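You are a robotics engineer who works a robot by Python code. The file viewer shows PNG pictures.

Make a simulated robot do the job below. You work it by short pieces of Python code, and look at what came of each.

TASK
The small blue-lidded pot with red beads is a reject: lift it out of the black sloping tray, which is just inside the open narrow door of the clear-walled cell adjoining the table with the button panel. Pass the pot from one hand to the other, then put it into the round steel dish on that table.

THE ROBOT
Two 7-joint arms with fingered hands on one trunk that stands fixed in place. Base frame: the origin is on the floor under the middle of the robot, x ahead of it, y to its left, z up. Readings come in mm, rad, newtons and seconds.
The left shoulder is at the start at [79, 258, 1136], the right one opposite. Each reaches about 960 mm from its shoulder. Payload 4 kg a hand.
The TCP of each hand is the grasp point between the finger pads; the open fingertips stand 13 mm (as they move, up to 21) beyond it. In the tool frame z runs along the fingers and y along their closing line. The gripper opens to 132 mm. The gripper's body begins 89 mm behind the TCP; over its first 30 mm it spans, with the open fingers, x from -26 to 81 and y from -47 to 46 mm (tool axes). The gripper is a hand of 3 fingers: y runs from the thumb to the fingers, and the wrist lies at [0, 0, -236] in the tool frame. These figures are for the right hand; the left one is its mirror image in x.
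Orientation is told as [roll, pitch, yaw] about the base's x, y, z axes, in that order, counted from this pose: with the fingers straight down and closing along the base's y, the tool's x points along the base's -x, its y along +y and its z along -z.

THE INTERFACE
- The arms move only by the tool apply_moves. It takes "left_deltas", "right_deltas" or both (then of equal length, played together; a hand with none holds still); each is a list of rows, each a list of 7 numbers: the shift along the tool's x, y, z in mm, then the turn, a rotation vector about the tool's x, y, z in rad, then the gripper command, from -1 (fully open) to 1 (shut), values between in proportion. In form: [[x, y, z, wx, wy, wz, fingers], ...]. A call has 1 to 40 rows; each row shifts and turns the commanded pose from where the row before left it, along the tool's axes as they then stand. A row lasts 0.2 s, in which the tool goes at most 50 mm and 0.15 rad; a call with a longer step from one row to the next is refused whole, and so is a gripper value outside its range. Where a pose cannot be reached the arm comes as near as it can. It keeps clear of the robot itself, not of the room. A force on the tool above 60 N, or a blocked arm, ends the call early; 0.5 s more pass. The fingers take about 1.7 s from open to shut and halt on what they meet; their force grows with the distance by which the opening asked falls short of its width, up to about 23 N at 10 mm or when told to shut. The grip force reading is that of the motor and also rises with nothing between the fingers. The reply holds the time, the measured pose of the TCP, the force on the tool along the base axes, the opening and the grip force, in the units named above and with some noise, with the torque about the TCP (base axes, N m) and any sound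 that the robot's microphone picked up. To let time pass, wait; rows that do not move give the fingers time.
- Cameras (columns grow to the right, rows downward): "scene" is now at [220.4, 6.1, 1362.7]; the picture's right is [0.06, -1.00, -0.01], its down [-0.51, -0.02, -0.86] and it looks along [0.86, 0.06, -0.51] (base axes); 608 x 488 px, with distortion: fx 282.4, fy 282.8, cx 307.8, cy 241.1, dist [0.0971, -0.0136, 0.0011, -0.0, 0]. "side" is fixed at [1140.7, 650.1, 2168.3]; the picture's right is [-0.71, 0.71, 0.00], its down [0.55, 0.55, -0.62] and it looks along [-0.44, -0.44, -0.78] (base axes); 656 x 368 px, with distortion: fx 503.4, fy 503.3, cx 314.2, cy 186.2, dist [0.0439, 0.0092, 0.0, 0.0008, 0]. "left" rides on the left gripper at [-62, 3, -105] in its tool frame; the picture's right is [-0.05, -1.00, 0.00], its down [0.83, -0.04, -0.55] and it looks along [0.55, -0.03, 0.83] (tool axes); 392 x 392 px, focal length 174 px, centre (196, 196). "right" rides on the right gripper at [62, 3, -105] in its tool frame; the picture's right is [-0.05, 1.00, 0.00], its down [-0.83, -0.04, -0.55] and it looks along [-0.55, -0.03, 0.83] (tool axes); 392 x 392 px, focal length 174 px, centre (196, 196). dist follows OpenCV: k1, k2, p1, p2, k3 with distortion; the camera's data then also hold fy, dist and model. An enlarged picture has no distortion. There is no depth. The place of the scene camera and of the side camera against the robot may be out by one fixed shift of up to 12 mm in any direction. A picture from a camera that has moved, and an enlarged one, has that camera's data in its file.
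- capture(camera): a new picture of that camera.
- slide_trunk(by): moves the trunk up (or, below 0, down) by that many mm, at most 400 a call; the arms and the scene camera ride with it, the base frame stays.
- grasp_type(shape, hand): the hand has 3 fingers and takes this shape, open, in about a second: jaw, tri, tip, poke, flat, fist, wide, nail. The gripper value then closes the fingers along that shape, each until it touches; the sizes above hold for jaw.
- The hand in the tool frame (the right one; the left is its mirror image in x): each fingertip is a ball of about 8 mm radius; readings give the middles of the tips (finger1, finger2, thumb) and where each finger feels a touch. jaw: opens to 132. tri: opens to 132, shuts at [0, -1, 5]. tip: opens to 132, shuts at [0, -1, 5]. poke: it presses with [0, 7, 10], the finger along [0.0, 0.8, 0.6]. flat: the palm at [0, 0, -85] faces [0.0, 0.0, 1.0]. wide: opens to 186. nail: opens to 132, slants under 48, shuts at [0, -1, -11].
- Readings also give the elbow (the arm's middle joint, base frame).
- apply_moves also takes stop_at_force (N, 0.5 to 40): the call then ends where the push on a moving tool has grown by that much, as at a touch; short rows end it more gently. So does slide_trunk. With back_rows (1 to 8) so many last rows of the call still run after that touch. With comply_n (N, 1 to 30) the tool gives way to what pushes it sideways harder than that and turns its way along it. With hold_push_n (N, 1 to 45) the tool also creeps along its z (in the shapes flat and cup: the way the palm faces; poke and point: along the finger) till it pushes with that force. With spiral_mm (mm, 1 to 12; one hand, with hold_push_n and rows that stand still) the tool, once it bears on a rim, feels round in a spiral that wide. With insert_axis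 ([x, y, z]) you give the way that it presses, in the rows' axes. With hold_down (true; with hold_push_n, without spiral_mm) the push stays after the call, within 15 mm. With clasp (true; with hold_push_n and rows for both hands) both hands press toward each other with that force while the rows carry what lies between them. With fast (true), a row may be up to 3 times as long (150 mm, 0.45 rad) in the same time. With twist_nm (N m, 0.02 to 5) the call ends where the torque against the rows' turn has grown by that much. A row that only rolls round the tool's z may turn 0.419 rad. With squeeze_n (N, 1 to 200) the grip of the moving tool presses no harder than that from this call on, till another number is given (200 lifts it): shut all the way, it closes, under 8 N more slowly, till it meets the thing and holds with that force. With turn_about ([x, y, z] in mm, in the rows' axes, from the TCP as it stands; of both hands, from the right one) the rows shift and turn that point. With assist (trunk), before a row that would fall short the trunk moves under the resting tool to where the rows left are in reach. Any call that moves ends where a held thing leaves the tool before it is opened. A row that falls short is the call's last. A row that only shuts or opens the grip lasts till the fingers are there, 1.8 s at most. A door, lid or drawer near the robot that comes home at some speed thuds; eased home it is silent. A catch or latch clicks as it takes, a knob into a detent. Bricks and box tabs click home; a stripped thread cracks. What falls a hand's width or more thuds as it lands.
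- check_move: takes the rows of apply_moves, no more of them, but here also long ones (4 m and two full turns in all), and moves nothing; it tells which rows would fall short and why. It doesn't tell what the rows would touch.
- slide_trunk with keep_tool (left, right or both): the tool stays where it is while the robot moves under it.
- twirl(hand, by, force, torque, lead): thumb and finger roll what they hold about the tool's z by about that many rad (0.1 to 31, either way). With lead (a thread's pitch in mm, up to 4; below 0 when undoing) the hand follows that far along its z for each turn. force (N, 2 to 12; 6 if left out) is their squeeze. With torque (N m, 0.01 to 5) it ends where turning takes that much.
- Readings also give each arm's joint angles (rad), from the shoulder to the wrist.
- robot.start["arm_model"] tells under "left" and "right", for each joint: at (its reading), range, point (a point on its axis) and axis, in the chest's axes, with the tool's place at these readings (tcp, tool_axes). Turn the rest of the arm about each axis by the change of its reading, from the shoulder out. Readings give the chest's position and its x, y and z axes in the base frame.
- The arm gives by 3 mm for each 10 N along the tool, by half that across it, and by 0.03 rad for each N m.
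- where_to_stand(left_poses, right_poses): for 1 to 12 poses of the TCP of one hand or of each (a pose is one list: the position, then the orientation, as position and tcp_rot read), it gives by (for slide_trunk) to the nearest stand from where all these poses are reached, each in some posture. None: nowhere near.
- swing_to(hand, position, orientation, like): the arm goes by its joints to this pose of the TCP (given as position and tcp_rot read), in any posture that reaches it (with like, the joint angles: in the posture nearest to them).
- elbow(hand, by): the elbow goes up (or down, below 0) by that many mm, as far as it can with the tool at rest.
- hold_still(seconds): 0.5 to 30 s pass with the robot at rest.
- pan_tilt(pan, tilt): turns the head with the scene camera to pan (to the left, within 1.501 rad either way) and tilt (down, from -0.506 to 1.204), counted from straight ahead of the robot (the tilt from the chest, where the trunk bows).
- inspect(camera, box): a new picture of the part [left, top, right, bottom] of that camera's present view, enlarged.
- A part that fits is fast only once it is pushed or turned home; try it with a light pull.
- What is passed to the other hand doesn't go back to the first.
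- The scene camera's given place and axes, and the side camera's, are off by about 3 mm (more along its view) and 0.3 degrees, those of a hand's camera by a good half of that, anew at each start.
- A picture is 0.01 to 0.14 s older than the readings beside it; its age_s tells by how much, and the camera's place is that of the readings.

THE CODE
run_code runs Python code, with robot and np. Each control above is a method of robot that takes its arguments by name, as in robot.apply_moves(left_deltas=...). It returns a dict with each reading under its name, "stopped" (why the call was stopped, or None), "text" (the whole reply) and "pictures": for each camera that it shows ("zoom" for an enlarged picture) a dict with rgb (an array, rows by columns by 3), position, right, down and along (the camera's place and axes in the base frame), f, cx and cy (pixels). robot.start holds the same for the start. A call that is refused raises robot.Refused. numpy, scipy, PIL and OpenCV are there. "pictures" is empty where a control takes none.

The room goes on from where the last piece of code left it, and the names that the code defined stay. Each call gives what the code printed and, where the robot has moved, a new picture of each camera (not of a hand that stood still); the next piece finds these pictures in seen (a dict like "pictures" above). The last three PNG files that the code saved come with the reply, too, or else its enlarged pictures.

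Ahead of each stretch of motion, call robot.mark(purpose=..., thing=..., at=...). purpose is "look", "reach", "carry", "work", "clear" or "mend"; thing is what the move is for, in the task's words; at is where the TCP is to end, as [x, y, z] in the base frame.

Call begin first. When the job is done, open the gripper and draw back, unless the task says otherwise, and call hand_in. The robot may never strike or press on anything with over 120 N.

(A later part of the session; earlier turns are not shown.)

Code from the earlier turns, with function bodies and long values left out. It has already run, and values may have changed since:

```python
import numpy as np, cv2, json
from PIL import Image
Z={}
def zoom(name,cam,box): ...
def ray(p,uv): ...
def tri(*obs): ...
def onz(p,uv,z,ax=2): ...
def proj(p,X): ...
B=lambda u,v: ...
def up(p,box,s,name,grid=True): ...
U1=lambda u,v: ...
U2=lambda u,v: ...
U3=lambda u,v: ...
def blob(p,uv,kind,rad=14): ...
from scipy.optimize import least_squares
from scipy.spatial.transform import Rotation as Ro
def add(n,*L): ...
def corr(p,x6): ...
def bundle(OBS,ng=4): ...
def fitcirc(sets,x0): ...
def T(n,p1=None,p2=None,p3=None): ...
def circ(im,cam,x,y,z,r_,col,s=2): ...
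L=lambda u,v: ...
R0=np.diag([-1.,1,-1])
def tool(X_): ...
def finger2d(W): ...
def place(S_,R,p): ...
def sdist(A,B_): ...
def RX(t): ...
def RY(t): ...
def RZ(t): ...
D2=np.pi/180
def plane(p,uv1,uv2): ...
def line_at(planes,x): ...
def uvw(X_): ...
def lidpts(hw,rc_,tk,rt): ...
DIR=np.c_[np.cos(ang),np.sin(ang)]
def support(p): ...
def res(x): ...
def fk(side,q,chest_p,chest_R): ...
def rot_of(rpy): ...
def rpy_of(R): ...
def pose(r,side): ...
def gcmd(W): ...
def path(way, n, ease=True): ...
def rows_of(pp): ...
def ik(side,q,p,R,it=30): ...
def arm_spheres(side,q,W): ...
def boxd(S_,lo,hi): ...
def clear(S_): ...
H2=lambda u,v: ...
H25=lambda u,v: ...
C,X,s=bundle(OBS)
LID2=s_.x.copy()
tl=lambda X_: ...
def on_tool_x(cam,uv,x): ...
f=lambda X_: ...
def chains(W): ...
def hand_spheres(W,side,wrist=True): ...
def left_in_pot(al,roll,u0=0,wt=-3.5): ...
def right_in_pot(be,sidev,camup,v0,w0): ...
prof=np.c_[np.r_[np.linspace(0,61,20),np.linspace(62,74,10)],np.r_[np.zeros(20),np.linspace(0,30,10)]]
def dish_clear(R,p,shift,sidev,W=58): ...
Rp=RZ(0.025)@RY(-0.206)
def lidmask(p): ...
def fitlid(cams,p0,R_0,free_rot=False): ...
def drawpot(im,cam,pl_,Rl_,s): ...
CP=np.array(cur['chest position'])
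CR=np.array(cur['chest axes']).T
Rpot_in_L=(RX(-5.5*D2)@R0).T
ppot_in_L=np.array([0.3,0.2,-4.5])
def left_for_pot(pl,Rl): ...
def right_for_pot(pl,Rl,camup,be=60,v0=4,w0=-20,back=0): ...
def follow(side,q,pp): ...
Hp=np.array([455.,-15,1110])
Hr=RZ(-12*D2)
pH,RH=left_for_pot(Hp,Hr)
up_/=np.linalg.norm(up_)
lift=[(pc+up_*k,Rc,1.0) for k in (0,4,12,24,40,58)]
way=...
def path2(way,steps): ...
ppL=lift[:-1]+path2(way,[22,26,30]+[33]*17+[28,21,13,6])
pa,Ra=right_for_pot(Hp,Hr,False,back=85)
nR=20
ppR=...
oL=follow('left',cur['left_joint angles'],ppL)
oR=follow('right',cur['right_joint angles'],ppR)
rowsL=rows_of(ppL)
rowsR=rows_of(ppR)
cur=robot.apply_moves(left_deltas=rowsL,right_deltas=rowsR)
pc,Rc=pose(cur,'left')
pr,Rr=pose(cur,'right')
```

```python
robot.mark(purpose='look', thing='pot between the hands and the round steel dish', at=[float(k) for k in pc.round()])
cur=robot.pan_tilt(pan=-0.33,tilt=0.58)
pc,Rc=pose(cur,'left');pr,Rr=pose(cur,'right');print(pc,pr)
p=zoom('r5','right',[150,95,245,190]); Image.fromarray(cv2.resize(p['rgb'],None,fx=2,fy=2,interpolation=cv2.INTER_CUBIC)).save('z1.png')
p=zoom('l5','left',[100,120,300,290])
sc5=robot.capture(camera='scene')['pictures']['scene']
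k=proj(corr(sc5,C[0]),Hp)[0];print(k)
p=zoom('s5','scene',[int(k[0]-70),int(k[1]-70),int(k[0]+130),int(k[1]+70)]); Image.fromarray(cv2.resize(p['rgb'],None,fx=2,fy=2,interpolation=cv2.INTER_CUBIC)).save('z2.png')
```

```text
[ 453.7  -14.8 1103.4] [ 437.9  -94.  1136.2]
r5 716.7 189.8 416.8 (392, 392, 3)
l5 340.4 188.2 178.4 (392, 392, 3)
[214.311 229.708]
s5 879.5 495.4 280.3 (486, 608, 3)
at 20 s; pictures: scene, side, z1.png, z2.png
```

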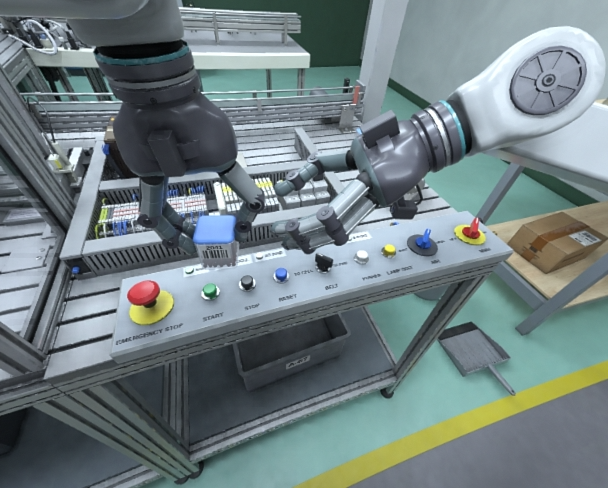

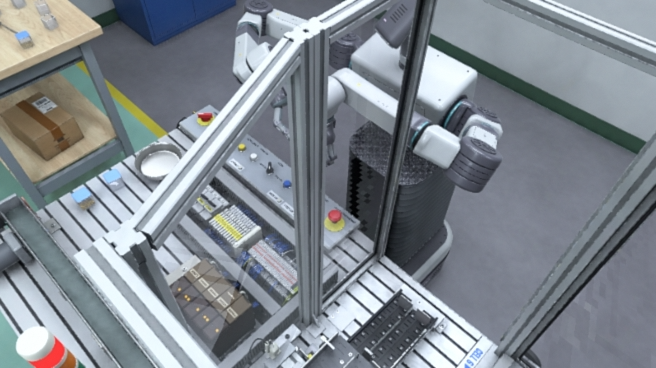

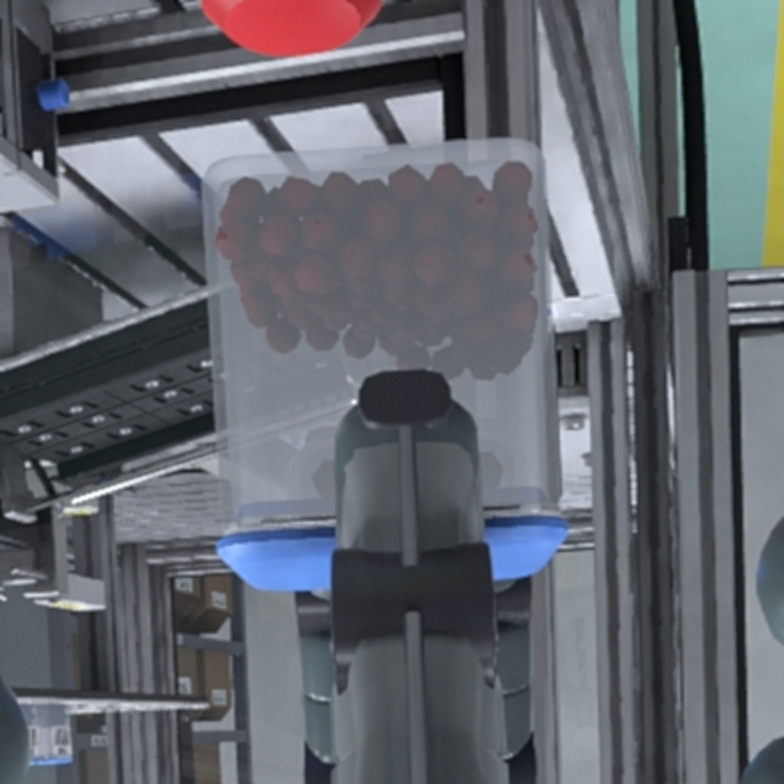

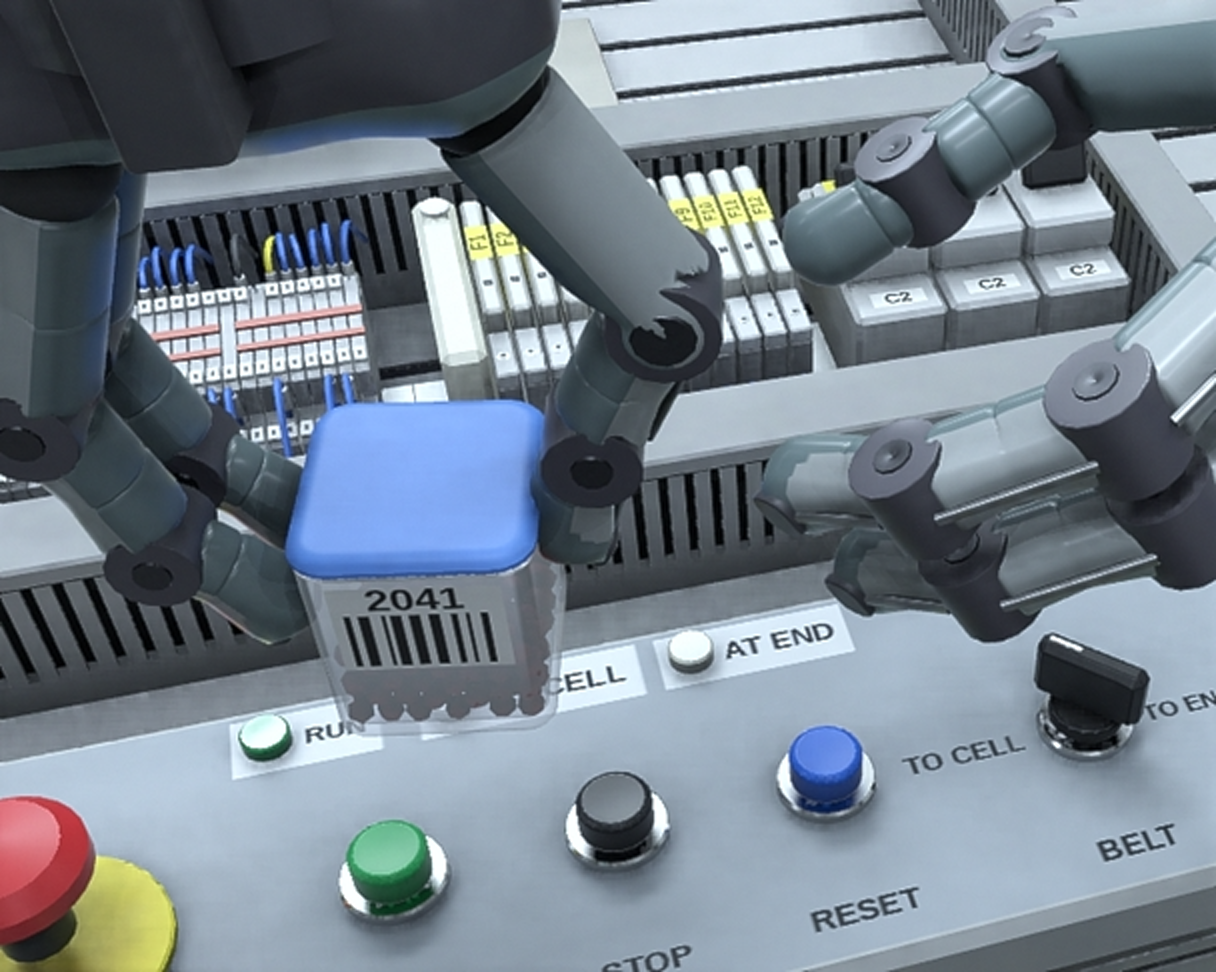

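```python
r5,l5,s5=corr(Z['r5'],C[3]),corr(Z['l5'],C[2]),corr(Z['s5'],C[0])
def hull_res(cam,Q,pts):
    h=cv2.convexHull(proj(cam,Q).astype(np.float32),returnPoints=False)[:,0];K=proj(cam,Q)[h];E=np.roll(K,-1,0)-K;N=np.c_[E[:,1],-E[:,0]];N/=np.linalg.norm(N,axis=1)[:,None]+1e-12
    if ((K.mean(0)-K)*N).sum(1).mean()>0:N=-N
    return np.array([((np.array(p_)-K)*N).sum(1).max() for p_ in pts])
def bodypts(ht,hb,H):
    A=lidpts(ht,5.5,3,0.01)[::4];Bm=lidpts(hb,5.5,H-2,0.01)[::4];Cm=lidpts(hb-2,3.5,H,0.01)[::4];return np.r_[A,Bm,Cm]
ptsR=[H2(*k) for k in [(260,154),(380,146),(490,139),(203,200),(212,380),(218,490),(546,180),(555,350),(561,490)]]
ptsRl=[H2(*k) for k in [(216,547),(568,527),(270,590),(520,577)]]
ptsL=[H2(*k) for k in []]
ptsS=[H2(*k) for k in [(400,731),(500,728),(565,600),(560,670),(320,650),(338,700)]]
spL=support(l5);spS=support(s5);lp=lidpts(*LID2[6:10])
def rs(x):
    R=Ro.from_rotvec(x[3:6]).as_matrix()@Hr;Ql=lp@R.T+x[:3];Qb=bodypts(*x[6:9])@R.T+x[:3]
    offS=x[9:12];offL=x[12:15]
    return np.r_[(proj(l5,Ql+offL)@DIR.T).max(0)-spL, 0.5*((proj(s5,Ql+offS)@DIR.T).max(0)-spS),2*hull_res(r5,Qb,ptsR),2*hull_res(r5,Ql,ptsRl),1.5*hull_res(s5,Qb+offS,ptsS),offS/3,offL/1.0]
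o=least_squares(rs,np.r_[Hp,0,0,0,21,20.5,50,np.zeros(6)],loss='soft_l1');print(o.x,np.std(o.fun))
potP=o.x[:3].copy();potR=Ro.from_rotvec(o.x[3:6]).as_matrix()@Hr;BODY=o.x[6:9].copy()
print('left lean in pot',Ro.from_matrix(potR.T@Rc@R0.T).as_rotvec()/D2,[(potR.T@(Rc@np.array(t)+pc-potP)).round(1) for t in cur['left_fingertips']])
for n,uv,x in [('th j1',(662,340),11),('th j2',(591,472),10),('f j1',(22,440),22),('f j2',(152,575),21)]:
    q=dict(s5);q['position']=s5['position']-o.x[9:12];print(n,on_tool_x(q,H2(*uv),x))
HL=np.r_[place(hand_spheres(38,'left'),Rc,pc),place(hand_spheres(56,'left'),Rc,pc)]
for v0,w0 in ((3,-19),(4,-21),(5,-21)):
    out=[]
    for be in (55,57,59,61,63):
        R,p=right_in_pot(be,-1,False,v0,w0)
        HR=np.r_[place(hand_spheres(38,'right'),potR@R,potP+potR@p),place(hand_spheres(62,'right'),potR@R,potP+potR@p)]
        out.append('%d:%5.1f/%4.1f/%4.1f'%(be,sdist(HL,HR),dish_clear(R,p,15,-1,56)[0],dish_clear(R,p,22,-1,56)[0]))
    print(v0,w0,*out)
```

```text
[ 453.679  -20.362 1112.739    0.008   -0.012    0.007   21.596   21.367   48.459    0.084    3.916    1.344   -0.578    5.208   -3.248] 1.9690427162170254
left lean in pot [-6.135  0.548 -0.528] [array([ 11. ,  32.1, -17.7]), array([-13.4,  31.5, -16.4]), array([ -1.7, -20.3, -11. ])]
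th j1 [ 11.  -57.  -44.7]
th j2 [ 10.  -39.6 -15.9]
f j1 [ 22.   43.4 -45.9]
f j2 [ 21.   35.9 -12.3]
3 -19 55:  7.7/10.4/12.6 57:  9.6/ 9.2/11.4 59: 11.7/ 7.8/10.0 61: 14.0/ 6.3/ 8.6 63: 16.3/ 4.8/ 6.8
4 -21 55:  8.2/ 8.7/11.0 57: 10.4/ 7.4/ 9.6 59: 12.6/ 5.8/ 8.2 61: 15.1/ 4.3/ 6.6 63: 17.6/ 2.9/ 4.8
5 -21 55:  9.2/ 8.3/10.7 57: 11.3/ 7.1/ 9.3 59: 13.6/ 5.5/ 7.9 61: 16.1/ 4.0/ 6.3 63: 17.3/ 2.5/ 4.5
at 20 s; pictures: none, as the robot has not moved
```

```python
potP=np.array([453.4,-17.0,1111.3])
pb,Rb=right_for_pot(potP,potR,False,be=58,v0=3.5,w0=-20)
pp=path([(pr,Rr,gcmd(64)),(pb,Rb,gcmd(64))],8)
print([round(sdist(place(hand_spheres(38,'left'),Rc,pc),place(hand_spheres(64,'right'),R_,p_))) for p_,R_,g in pp])
rows=rows_of(pp);print(robot.check_move(right_deltas=rows)['text'])
robot.mark(purpose='reach', thing='blue-lidded pot with red beads, held by the left hand', at=[float(k) for k in pb.round()])
cur=robot.apply_moves(right_deltas=rows)
pc,Rc=pose(cur,'left');pr,Rr=pose(cur,'right');print(cur['stopped'],pr-pb,pc,cur['left_contact_force'],cur['right_contact_force'],cur['right_grip_width'])
print([(potR.T@(Rr@np.array(t)+pr-potP)).round(1) for t in cur['right_fingertips']])
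p=zoom('r6','right',[110,110,290,290]); Image.fromarray(cv2.resize(p['rgb'],None,fx=2,fy=2,interpolation=cv2.INTER_CUBIC)).save('z1.png')
p=zoom('l6','left',[100,100,320,320]); Image.fromarray(cv2.resize(p['rgb'],None,fx=2,fy=2,interpolation=cv2.INTER_CUBIC)).save('z2.png')
p=zoom('s6','scene',[144,150,344,290]); Image.fromarray(cv2.resize(p['rgb'],None,fx=2,fy=2,interpolation=cv2.INTER_CUBIC)).save('z3.png')
```

```text
[27, 26, 24, 23, 22, 24, 25, 15, 10]
every row is in reach
right fingertips at the last pose, as now bent (base frame): [[412.0, -20.0, 1080.0], [415.0, -8.0, 1101.0], [492.0, -31.0, 1092.0]]
None [-0.653 -1.453 -1.074] [ 453.6  -14.8 1103.4] [0.1, 0.4, 0.1] [0.0, -1.0, -0.4] 63.3
[array([-39.7, -11.8, -29.8]), array([-39.9,   1.3, -10.6]), array([ 40.8,  -6. , -20.9])]
r6 378.3 187.3 187.3 (392, 392, 3)
l6 309.5 171.1 171.1 (392, 392, 3)
s6 879.8 495.4 307.7 (486, 608, 3)
at 22 s; pictures: scene, right, side, z1.png, z2.png, z3.png
```

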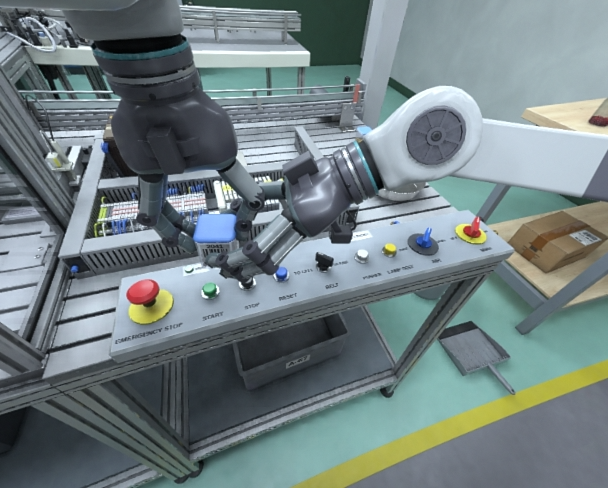

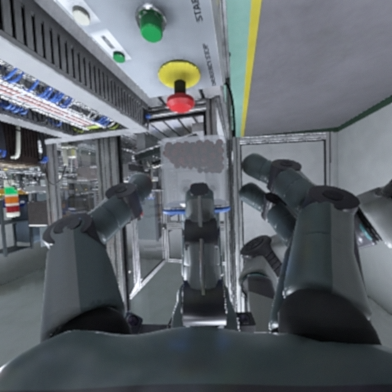

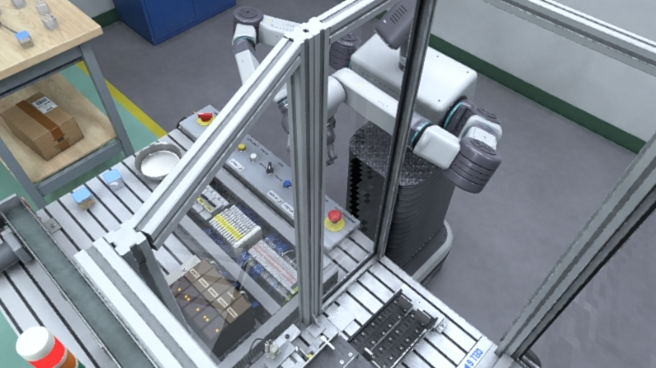

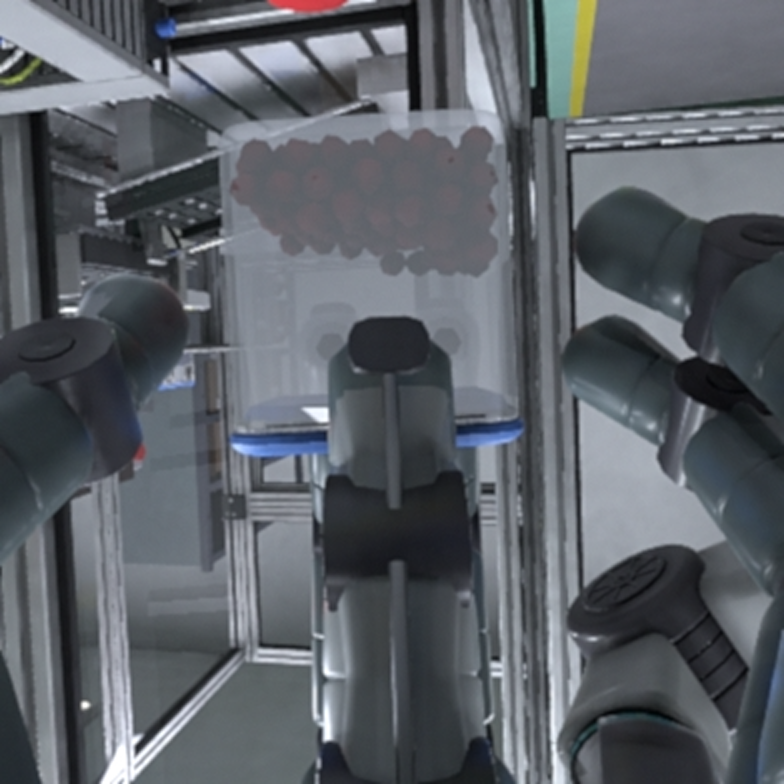

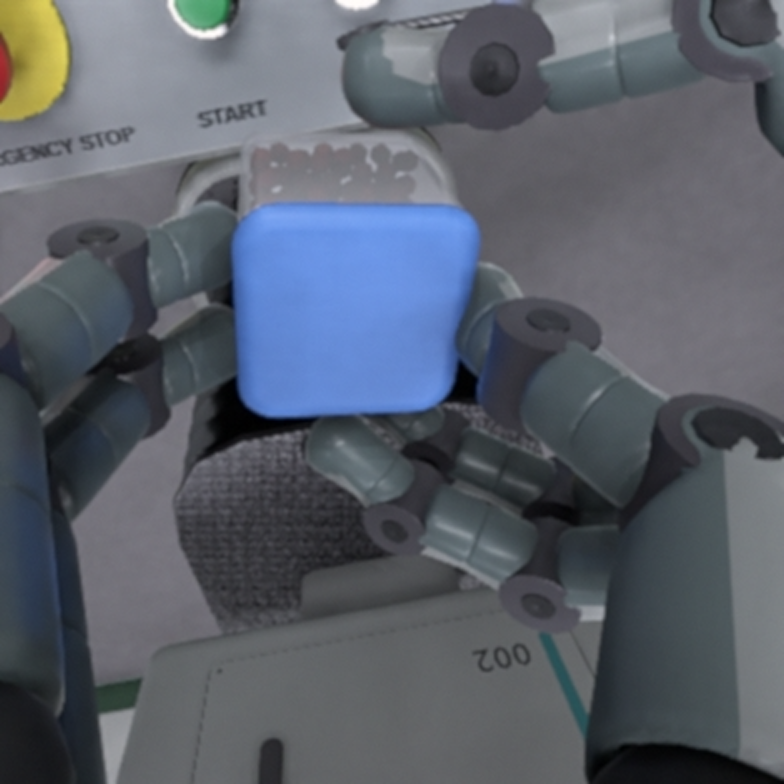

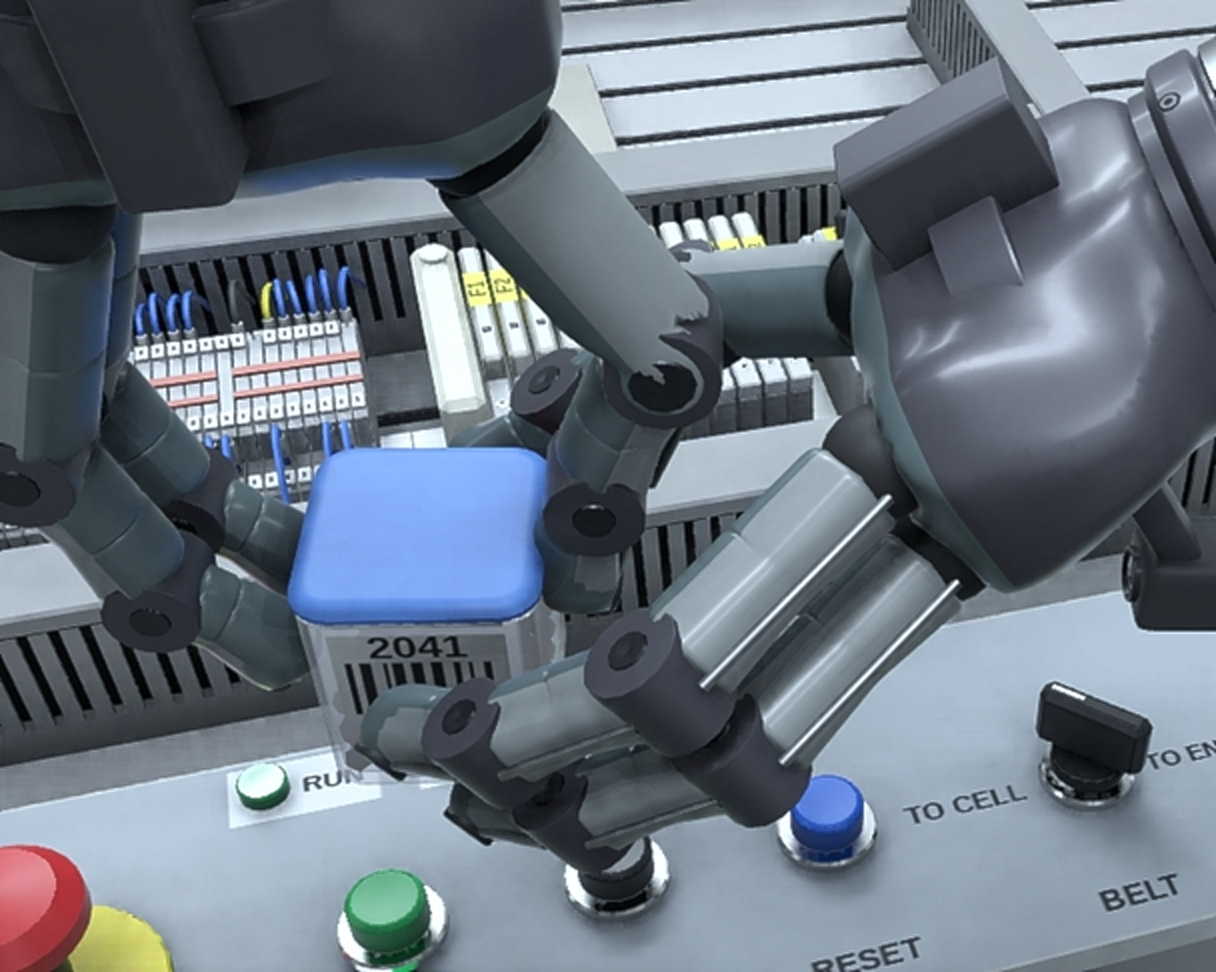

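```python
r6=corr(Z['r6'],C[3])
print('tips proj',proj(r6,[Rr@np.array(t)+pr for t in cur['right_fingertips']])*2)
ptsR=[H2(*k) for k in [(270,120),(370,113),(460,108),(220,160),(226,290),(231,410),(505,150),(512,280),(518,400)]]
ptsRl=[H2(*k) for k in [(231,440),(524,428),(280,456),(490,446)]]
def rs(x):
    R=Ro.from_rotvec(x[3:6]).as_matrix()@potR;Ql=lp@R.T+x[:3];Qb=bodypts(*BODY)@R.T+x[:3]
    return np.r_[hull_res(r6,Qb,ptsR),hull_res(r6,Ql,ptsRl),x[3:6]/0.01]
o=least_squares(rs,np.r_[potP,0,0,0]);print(o.x,np.std(o.fun))
R6=Ro.from_rotvec(o.x[3:6]).as_matrix()@potR
print([(R6.T@(Rr@np.array(t)+pr-o.x[:3])).round(1) for t in cur['right_fingertips']])
l6=corr(Z['l6'],C[2]);pl_,Rl_,e=fitlid([l6],potP,potR);print(pl_,e)
print('right tips in left cam',proj(l6,[Rr@np.array(t)+pr for t in cur['right_fingertips']])*2)
```

```text
tips proj [[628.792 241.12 ]
 [610.904 362.805]
 [132.752 326.235]]
[ 453.91   -18.477 1110.932   -0.001   -0.       0.001] 0.41464370043740234
[array([-40.6, -10.4, -29.4]), array([-40.7,   2.7, -10.2]), array([ 40. ,  -4.7, -20.5])]
[ 453.017  -15.975 1109.48 ] 0.8699652230375319
right tips in left cam [[381.405 391.079]
 [339.2   444.981]
 [392.377  65.264]]
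at 22 s; pictures: none, as the robot has not moved
```

```python
dp=potR@np.array([0.0,1.5,0.5])
robot.mark(purpose='reach', thing='blue-lidded pot with red beads, held by the left hand', at=[float(k) for k in (pr+dp).round()])
cur=robot.apply_moves(right_deltas=[[*map(float,Rr.T@dp),0,0,0,gcmd(56)],[0,0,0,0,0,0,1.0]],squeeze_n=12)
print(cur['text'])
```

```text
t: 23.4
left_position: [453.3, -14.9, 1103.4]
left_tcp_rot: [-0.097, -0.001, -0.212]
left_contact_force: [-2.2, 0.2, 0.1]
left_ft_torque: [-0.01, 0.04, 0.0]
left_grip_width: 36.7
left_finger_force: 12.5
left_shape: jaw
left_fingertips: [[-12.0, 27.6, 5.3], [12.4, 26.6, 4.3], [-0.6, -26.3, 4.6]]
left_touch: [[-11.9, 21.1, 4.4], [11.6, 21.1, 6.4], [-0.1, -21.4, 2.1]]
left_joint angles: [2.327, 0.449, -1.531, 1.97, 2.15, -1.534, 2.906]
left_elbow: [350.5, 376.2, 1302.4]
right_position: [450.8, -24.4, 1093.5]
right_tcp_rot: [-0.007, -1.025, 1.374]
right_contact_force: [0.4, 0.0, 0.5]
right_ft_torque: [0.0, 0.04, -0.03]
right_grip_width: 39.3
right_finger_force: 11.8
right_shape: jaw
right_fingertips: [[11.5, 27.8, 4.7], [-12.1, 26.3, 4.9], [0.4, -28.7, 3.3]]
right_touch: [[12.1, 20.5, 4.8], [-11.3, 21.0, 4.9], [-0.7, -22.6, 3.8]]
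right_joint angles: [2.012, 1.15, -1.67, 2.194, -0.969, 0.656, 1.016]
right_elbow: [244.0, -556.8, 1170.6]
right joints allow a turn about the tool's z of: [2.618, -4.189]
trunk travel left (down, up): [-179.0, 283.0]
chest position: [44.7, -1.1, 1143.9]
chest axes: [[0.9773, 0.0002, -0.2117], [0.0, 1.0, 0.001], [0.2117, -0.001, 0.9773]]
head pan, tilt: [-0.332, 0.579]
at 23 s; pictures: scene, right, side
```

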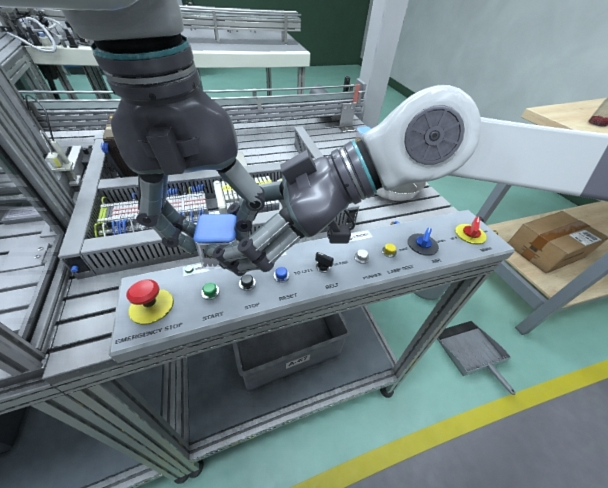

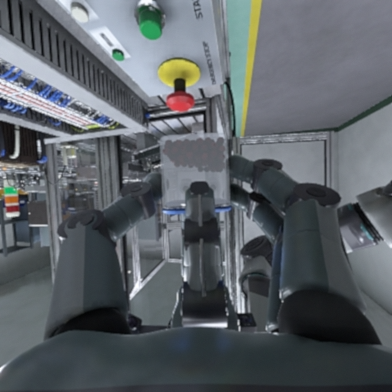

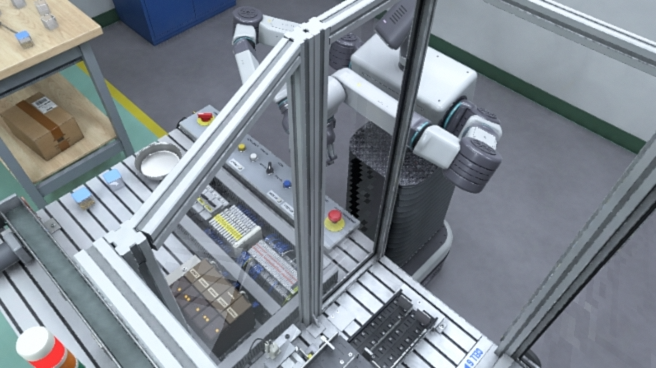

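```python
pc,Rc=pose(cur,'left');pr,Rr=pose(cur,'right')
CP=np.array(cur['chest position']);CR=np.array(cur['chest axes']).T
pE=np.array([432.,45,1205]);RE=RZ(-.08)@Rc
pp=[(pc,Rc,1.0)]+path([(pc,Rc,gcmd(58)),(pc-Rc[:,2]*35,Rc,gcmd(60)),(pE,RE,gcmd(80))],8)
HR=place(hand_spheres(39,'right'),Rr,pr)
for (p_,R_,g),(q,e) in zip(pp,follow('left',cur['left_joint angles'],pp)):
    S_,pts=arm_spheres('left',q,max(38,(1-g)*66));print(p_.round(),q.round(2),round(e,3),clear(S_),round(sdist(place(hand_spheres(max(38,(1-g)*66),'left'),R_,p_),HR)))
rows=rows_of(pp);ck=robot.check_move(left_deltas=rows)['text'];print(ck)
if ck.startswith('every row'):
    robot.mark(purpose='clear', thing='blue-lidded pot with red beads, now in the right hand', at=[float(k) for k in pE])
    cur=robot.apply_moves(left_deltas=rows);print(cur['text'])
    p=zoom('r7','right',[110,110,290,290]); Image.fromarray(cv2.resize(p['rgb'],None,fx=2,fy=2,interpolation=cv2.INTER_CUBIC)).save('z1.png')
    p=zoom('s7','scene',[144,150,344,290]); Image.fromarray(cv2.resize(p['rgb'],None,fx=2,fy=2,interpolation=cv2.INTER_CUBIC)).save('z3.png')
```

```text
[ 453.  -15. 1103.] [ 2.32  0.44 -1.54  1.96  2.15 -1.53  2.89] 0.0 (46, 219, 199) 10
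[ 453.  -15. 1103.] [ 2.32  0.44 -1.54  1.96  2.15 -1.53  2.89] 0.0 (46, 219, 199) 8
[ 454.  -15. 1113.] [ 2.33  0.44 -1.53  1.94  2.16 -1.55  2.89] 0.0 (47, 221, 201) 10
[ 454.  -13. 1132.] [ 2.35  0.44 -1.5   1.9   2.19 -1.58  2.88] 0.0 (48, 223, 202) 14
[ 453.   -8. 1150.] [ 2.37  0.44 -1.48  1.88  2.21 -1.62  2.87] 0.0 (50, 223, 202) 23
[ 450.    1. 1165.] [ 2.38  0.46 -1.47  1.87  2.24 -1.65  2.85] 0.0 (53, 220, 198) 36
[ 446.   12. 1178.] [ 2.4   0.48 -1.45  1.87  2.26 -1.68  2.83] 0.0 (56, 214, 191) 45
[ 440.   25. 1190.] [ 2.41  0.51 -1.43  1.88  2.28 -1.71  2.81] 0.0 (61, 208, 183) 56
[ 435.   38. 1200.] [ 2.42  0.55 -1.41  1.89  2.3  -1.73  2.78] 0.0 (64, 202, 174) 68
[ 432.   45. 1205.] [ 2.43  0.56 -1.4   1.9   2.31 -1.75  2.77] 0.0 (65, 199, 170) 74
every row is in reach
left fingertips at the last pose, as now bent (base frame): [[451.0, 66.0, 1197.0], [428.0, 73.0, 1197.0], [424.0, 18.0, 1203.0]]
t: 26.8
left_position: [432.1, 44.5, 1205.8]
left_tcp_rot: [-0.099, 0.004, -0.294]
left_contact_force: [0.3, 0.7, -0.5]
left_ft_torque: [0.0, -0.01, -0.01]
left_grip_width: 78.7
left_finger_force: 0.1
left_shape: jaw
left_fingertips: [[-11.8, 47.9, 4.7], [12.1, 47.8, 4.8], [0.0, -48.9, 4.2]]
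left_joint angles: [2.426, 0.564, -1.403, 1.906, 2.321, -1.742, 2.775]
left_elbow: [318.3, 414.8, 1328.8]
right_position: [451.3, -25.8, 1094.3]
right_tcp_rot: [-0.008, -1.026, 1.377]
right_contact_force: [0.4, -0.8, 0.5]
right_ft_torque: [0.0, 0.01, 0.02]
right_grip_width: 39.4
right_finger_force: 12.6
right_shape: jaw
right_fingertips: [[11.5, 27.8, 4.7], [-12.1, 26.3, 4.9], [0.4, -28.7, 3.3]]
right_touch: [[12.0, 20.5, 4.2], [-11.5, 20.8, 5.7], [-0.7, -23.4, 3.5]]
right_joint angles: [2.0, 1.15, -1.677, 2.192, -0.969, 0.653, 1.005]
right_elbow: [241.0, -558.2, 1175.4]
left joints allow a turn about the tool's z of: [5.934, -0.524]
trunk travel left (down, up): [-179.0, 283.0]
chest position: [43.0, -0.2, 1148.0]
chest axes: [[0.9785, 0.0001, -0.2064], [0.0, 1.0, 0.0008], [0.2064, -0.0008, 0.9785]]
head pan, tilt: [-0.332, 0.579]
r7 378.3 187.3 187.3 (392, 392, 3)
s7 879.8 495.4 307.7 (486, 608, 3)
at 27 s; pictures: scene, left, side, z1.png, z3.png
```

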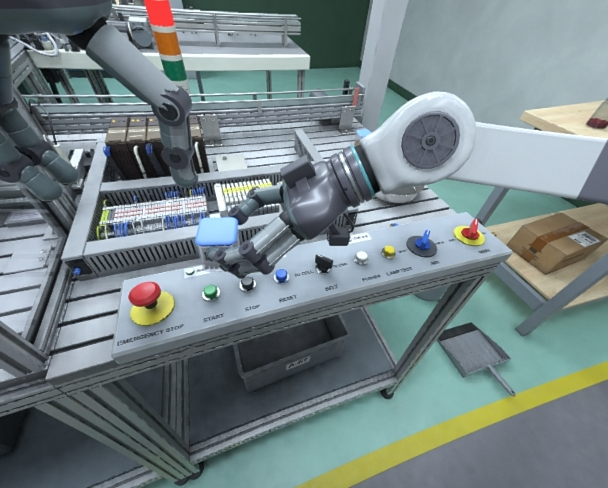

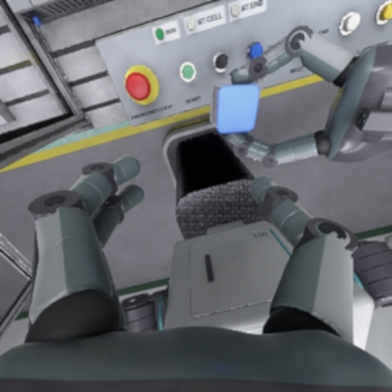

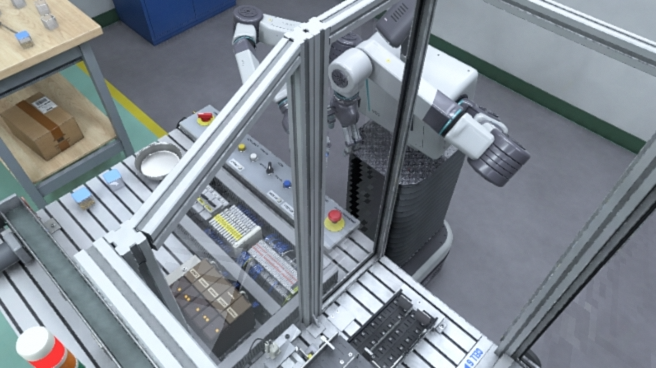

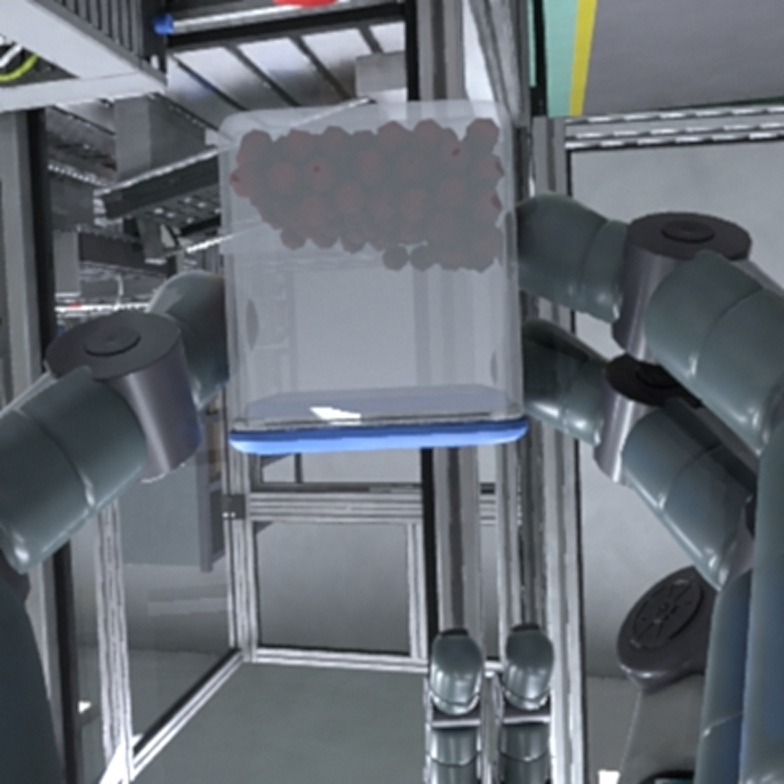

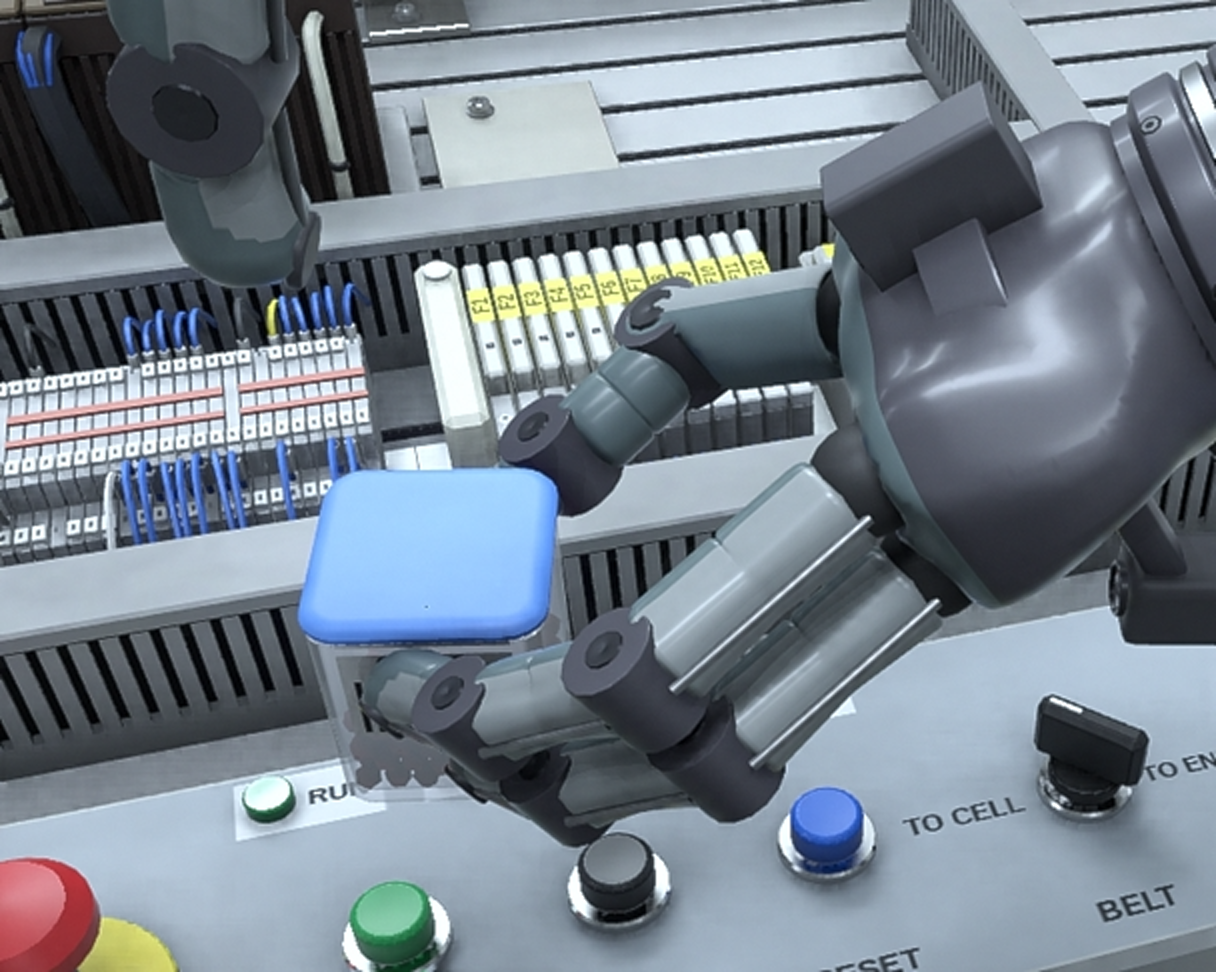

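```python
pr,Rr=pose(cur,'right');r7=corr(Z['r7'],C[3])
ptsR=[H2(*k) for k in [(270,111),(370,103),(460,100),(218,150),(224,260),(230,410),(511,140),(515,195),(522,310)]]
ptsRl=[H2(*k) for k in [(229,438),(528,424),(280,453),(490,443)]]
l7=corr(seen['left'],C[2]);l7z=corr(zoom('l7','left',[190,60,290,160]),C[2]);sp7=support(l7z)
def rs(x):
    R=Ro.from_rotvec(x[3:6]).as_matrix()@potR;Ql=lp@R.T+x[:3];Qb=bodypts(*BODY)@R.T+x[:3]
    return np.r_[hull_res(r7,Qb,ptsR),hull_res(r7,Ql,ptsRl),x[3:6]/0.03,0.3*((proj(l7z,Ql+x[6:9])@DIR.T).max(0)-sp7),x[6:9]/2]
o=least_squares(rs,np.r_[potP,0,0,0,0,0,0]);print(o.x,np.std(o.fun))
R7=Ro.from_rotvec(o.x[3:6]).as_matrix()@potR;p7=o.x[:3]
Rpot_in_R=Rr.T@R7;ppot_in_R=Rr.T@(p7-pr);print(ppot_in_R,Ro.from_matrix(R7).as_euler('xyz')/D2)
print([(R7.T@(Rr@np.array(t)+pr-p7)).round(1) for t in cur['right_fingertips']])
DISH=np.array([723.3,-471.7,913.])
Rd=RZ(-40*D2);lidF=DISH+Rd@[0,17,0]+[0,0,49]
RF=Rd@Rpot_in_R.T;pF=lidF-RF@ppot_in_R;print('final',pF,rpy_of(RF))
def dishd(S_):
    rr=np.hypot(S_[:,0]-DISH[0],S_[:,1]-DISH[1]);return (np.hypot(rr[:,None]-prof[20:,0],(S_[:,2]-DISH[2])[:,None]-prof[20:,1])-S_[:,3][:,None]).min()
CP=np.array(cur['chest position']);CR=np.array(cur['chest axes']).T
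pA=pF+[0,0,52]
mid=lambda t:Ro.from_rotvec(Ro.from_matrix(RF@Rr.T).as_rotvec()*t).as_matrix()@Rr
way=[(pr,Rr,1),([560,-200,1092],mid(.45),1),(pF+[-38,62,122],mid(.92),1),(pA,RF,1)]
ppR=path2(way,[7,16,25,32]+[36]*11+[31,25,18,12,6])
for (p_,R_,g),(q,e) in zip(ppR+[(pF,RF,1)],follow('right',cur['right_joint angles'],ppR+[(pF,RF,1)])):
    S_,pts=arm_spheres('right',q,42);H_=place(hand_spheres(42,'right'),R_,p_)
    print(p_.round(),q.round(2),round(e,3),'panel',round(boxd(S_,[430,-590,0],[585,150,940])),'switch',round(boxd(S_,[470,-560,0],[530,130,985])),'duct',round(boxd(S_,[610,-345,0],[1000,230,960])),'dish',round(dishd(H_)),'low',round((H_[:,2]-H_[:,3]).min()))
rowsR=rows_of(ppR);print(np.linalg.norm(np.array(rowsR)[:,:3],axis=1).round())
print(robot.check_move(right_deltas=rowsR)['text'])
```

```text
l7 680.9 23.5 533.1 (392, 392, 3)
[ 452.054  -20.723 1111.108    0.01     0.001   -0.      -1.028    3.019    0.72 ] 0.4257554322515483
[-17.032   0.203  -4.327] [  1.107  -0.433 -11.62 ]
[array([-27.7,  -7.7, -28.8]), array([-26.1,   5.1,  -9. ]), array([ 28.8,  -2.8, -18.9])]
final [ 730.845 -462.952  945.293] [ 0.006 -1.007  0.869]
[ 451.  -26. 1094.] [ 1.99  1.15 -1.68  2.18 -0.96  0.65  0.99] 0.0 panel 134 switch 99 duct 177 dish 373 low 1073
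[ 455.  -32. 1094.] [ 1.99  1.16 -1.68  2.18 -0.95  0.66  0.97] 0.0 panel 133 switch 98 duct 174 dish 367 low 1073
[ 463.  -45. 1093.] [ 1.98  1.19 -1.67  2.17 -0.94  0.68  0.95] 0.0 panel 132 switch 94 duct 168 dish 355 low 1072
[ 476.  -66. 1092.] [ 1.97  1.24 -1.67  2.15 -0.92  0.7   0.91] 0.0 panel 131 switch 89 duct 159 dish 337 low 1071
[ 492.  -93. 1091.] [ 1.95  1.29 -1.67  2.12 -0.9   0.73  0.86] 0.0 panel 130 switch 85 duct 148 dish 314 low 1070
[ 511. -122. 1090.] [ 1.94  1.33 -1.66  2.07 -0.87  0.76  0.81] 0.0 panel 129 switch 84 duct 138 dish 290 low 1069
[ 529. -152. 1090.] [ 1.94  1.36 -1.66  2.02 -0.84  0.79  0.76] 0.0 panel 129 switch 84 duct 130 dish 265 low 1069
[ 548. -182. 1091.] [ 1.93  1.38 -1.66  1.96 -0.82  0.82  0.71] 0.0 panel 130 switch 85 duct 125 dish 242 low 1070
[ 567. -211. 1093.] [ 1.93  1.39 -1.66  1.9  -0.8   0.85  0.68] 0.0 panel 132 switch 88 duct 123 dish 221 low 1072
[ 586. -240. 1095.] [ 1.93  1.4  -1.65  1.82 -0.78  0.89  0.64] 0.0 panel 135 switch 94 duct 125 dish 202 low 1075
[ 606. -269. 1098.] [ 1.93  1.39 -1.65  1.75 -0.76  0.92  0.61] 0.0 panel 137 switch 99 duct 121 dish 186 low 1077
[ 625. -298. 1099.] [ 1.92  1.38 -1.65  1.66 -0.74  0.94  0.58] 0.0 panel 138 switch 102 duct 118 dish 172 low 1078
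[ 645. -327. 1097.] [ 1.92  1.36 -1.65  1.57 -0.73  0.97  0.54] 0.0 panel 140 switch 104 duct 116 dish 157 low 1076
[ 664. -356. 1090.] [ 1.9   1.34 -1.66  1.48 -0.7   0.98  0.5 ] 0.0 panel 137 switch 105 duct 110 dish 141 low 1070
[ 682. -384. 1078.] [ 1.88  1.32 -1.67  1.38 -0.67  1.    0.44] 0.0 panel 126 switch 103 duct 100 dish 124 low 1058
[ 698. -409. 1060.] [ 1.84  1.29 -1.68  1.29 -0.63  1.01  0.37] 0.0 panel 110 switch 99 duct 92 dish 98 low 1040
[ 710. -429. 1040.] [ 1.8   1.26 -1.68  1.21 -0.59  1.01  0.3 ] 0.0 panel 94 switch 93 duct 87 dish 77 low 1019
[ 719. -443. 1023.] [ 1.77  1.24 -1.69  1.15 -0.55  1.01  0.24] 0.0 panel 82 switch 86 duct 87 dish 62 low 1002
[ 725. -453. 1010.] [ 1.74  1.22 -1.69  1.1  -0.52  1.02  0.2 ] 0.0 panel 74 switch 78 duct 90 dish 55 low 990
[ 729. -460. 1001.] [ 1.72  1.2  -1.69  1.06 -0.5   1.02  0.17] 0.0 panel 70 switch 73 duct 93 dish 52 low 980
[ 731. -463.  997.] [ 1.72  1.2  -1.69  1.05 -0.49  1.03  0.16] 0.0 panel 68 switch 71 duct 93 dish 50 low 977
[ 731. -463.  945.] [ 1.61  1.18 -1.69  1.04 -0.42  0.97  0.06] 0.0 panel 35 switch 36 duct 83 dish 10 low 925
[ 7. 16. 24. 32. 35. 35. 36. 35. 35. 35. 35. 35. 35. 36. 35. 31. 24. 17. 12.  5.]
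every row is in reach
right fingertips at the last pose, as now bent (base frame): [[709.0, -447.0, 987.0], [717.0, -437.0, 1008.0], [755.0, -478.0, 998.0]]
at 27 s; pictures: scene, side, 061_zoom.png
```

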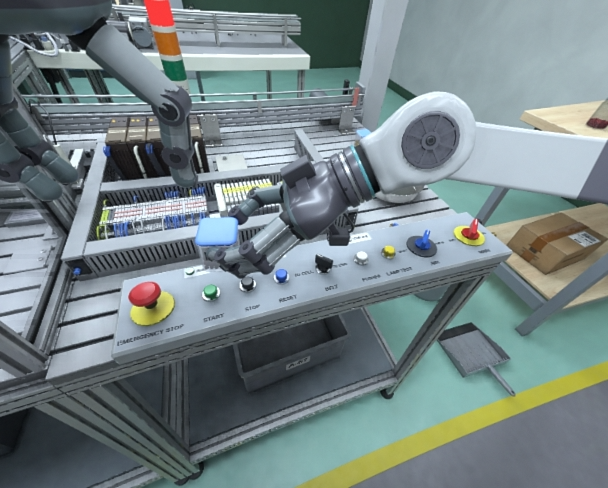

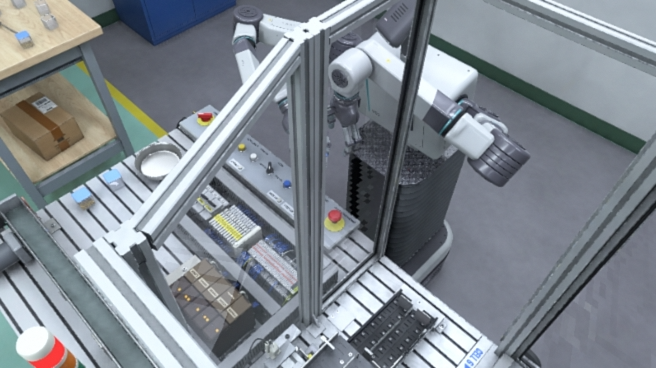

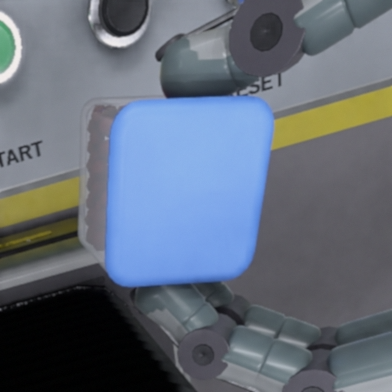

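```python
robot.mark(purpose='carry', thing='blue-lidded pot with red beads, into the round steel dish', at=[float(k) for k in pF.round()])
cur=robot.apply_moves(right_deltas=rowsR)
pr,Rr=pose(cur,'right');print(cur['stopped'],pr-pA,Ro.from_matrix(Rr@RF.T).as_rotvec(),cur['right_contact_force'],cur['right_grip_width'],cur['right_touch'])
S8=dict(seen)
Image.fromarray(cv2.resize(seen['right']['rgb'],None,fx=2.5,fy=2.5,interpolation=cv2.INTER_CUBIC)).save('z1.png')
p=zoom('d8','side',[105,90,215,200]); Image.fromarray(cv2.resize(p['rgb'],None,fx=2,fy=2,interpolation=cv2.INTER_CUBIC)).save('z2.png')
p=zoom('s8','scene',[345,110,485,230]); Image.fromarray(cv2.resize(p['rgb'],None,fx=2,fy=2,interpolation=cv2.INTER_CUBIC)).save('z3.png')
```

```text
None [-0.245 -1.248  2.307] [-0.008 -0.002 -0.002] [-0.5, -0.5, 0.4] 39.3 [[11.2, 20.8, 5.0], [-11.2, 22.2, 5.1], [0.0, -22.9, 4.6]]
d8 1711.2 849.3 326.1 (373, 656, 3)
s8 1168.5 -126.1 531.2 (486, 608, 3)
at 32 s; pictures: scene, right, side, z1.png, z2.png, z3.png
```

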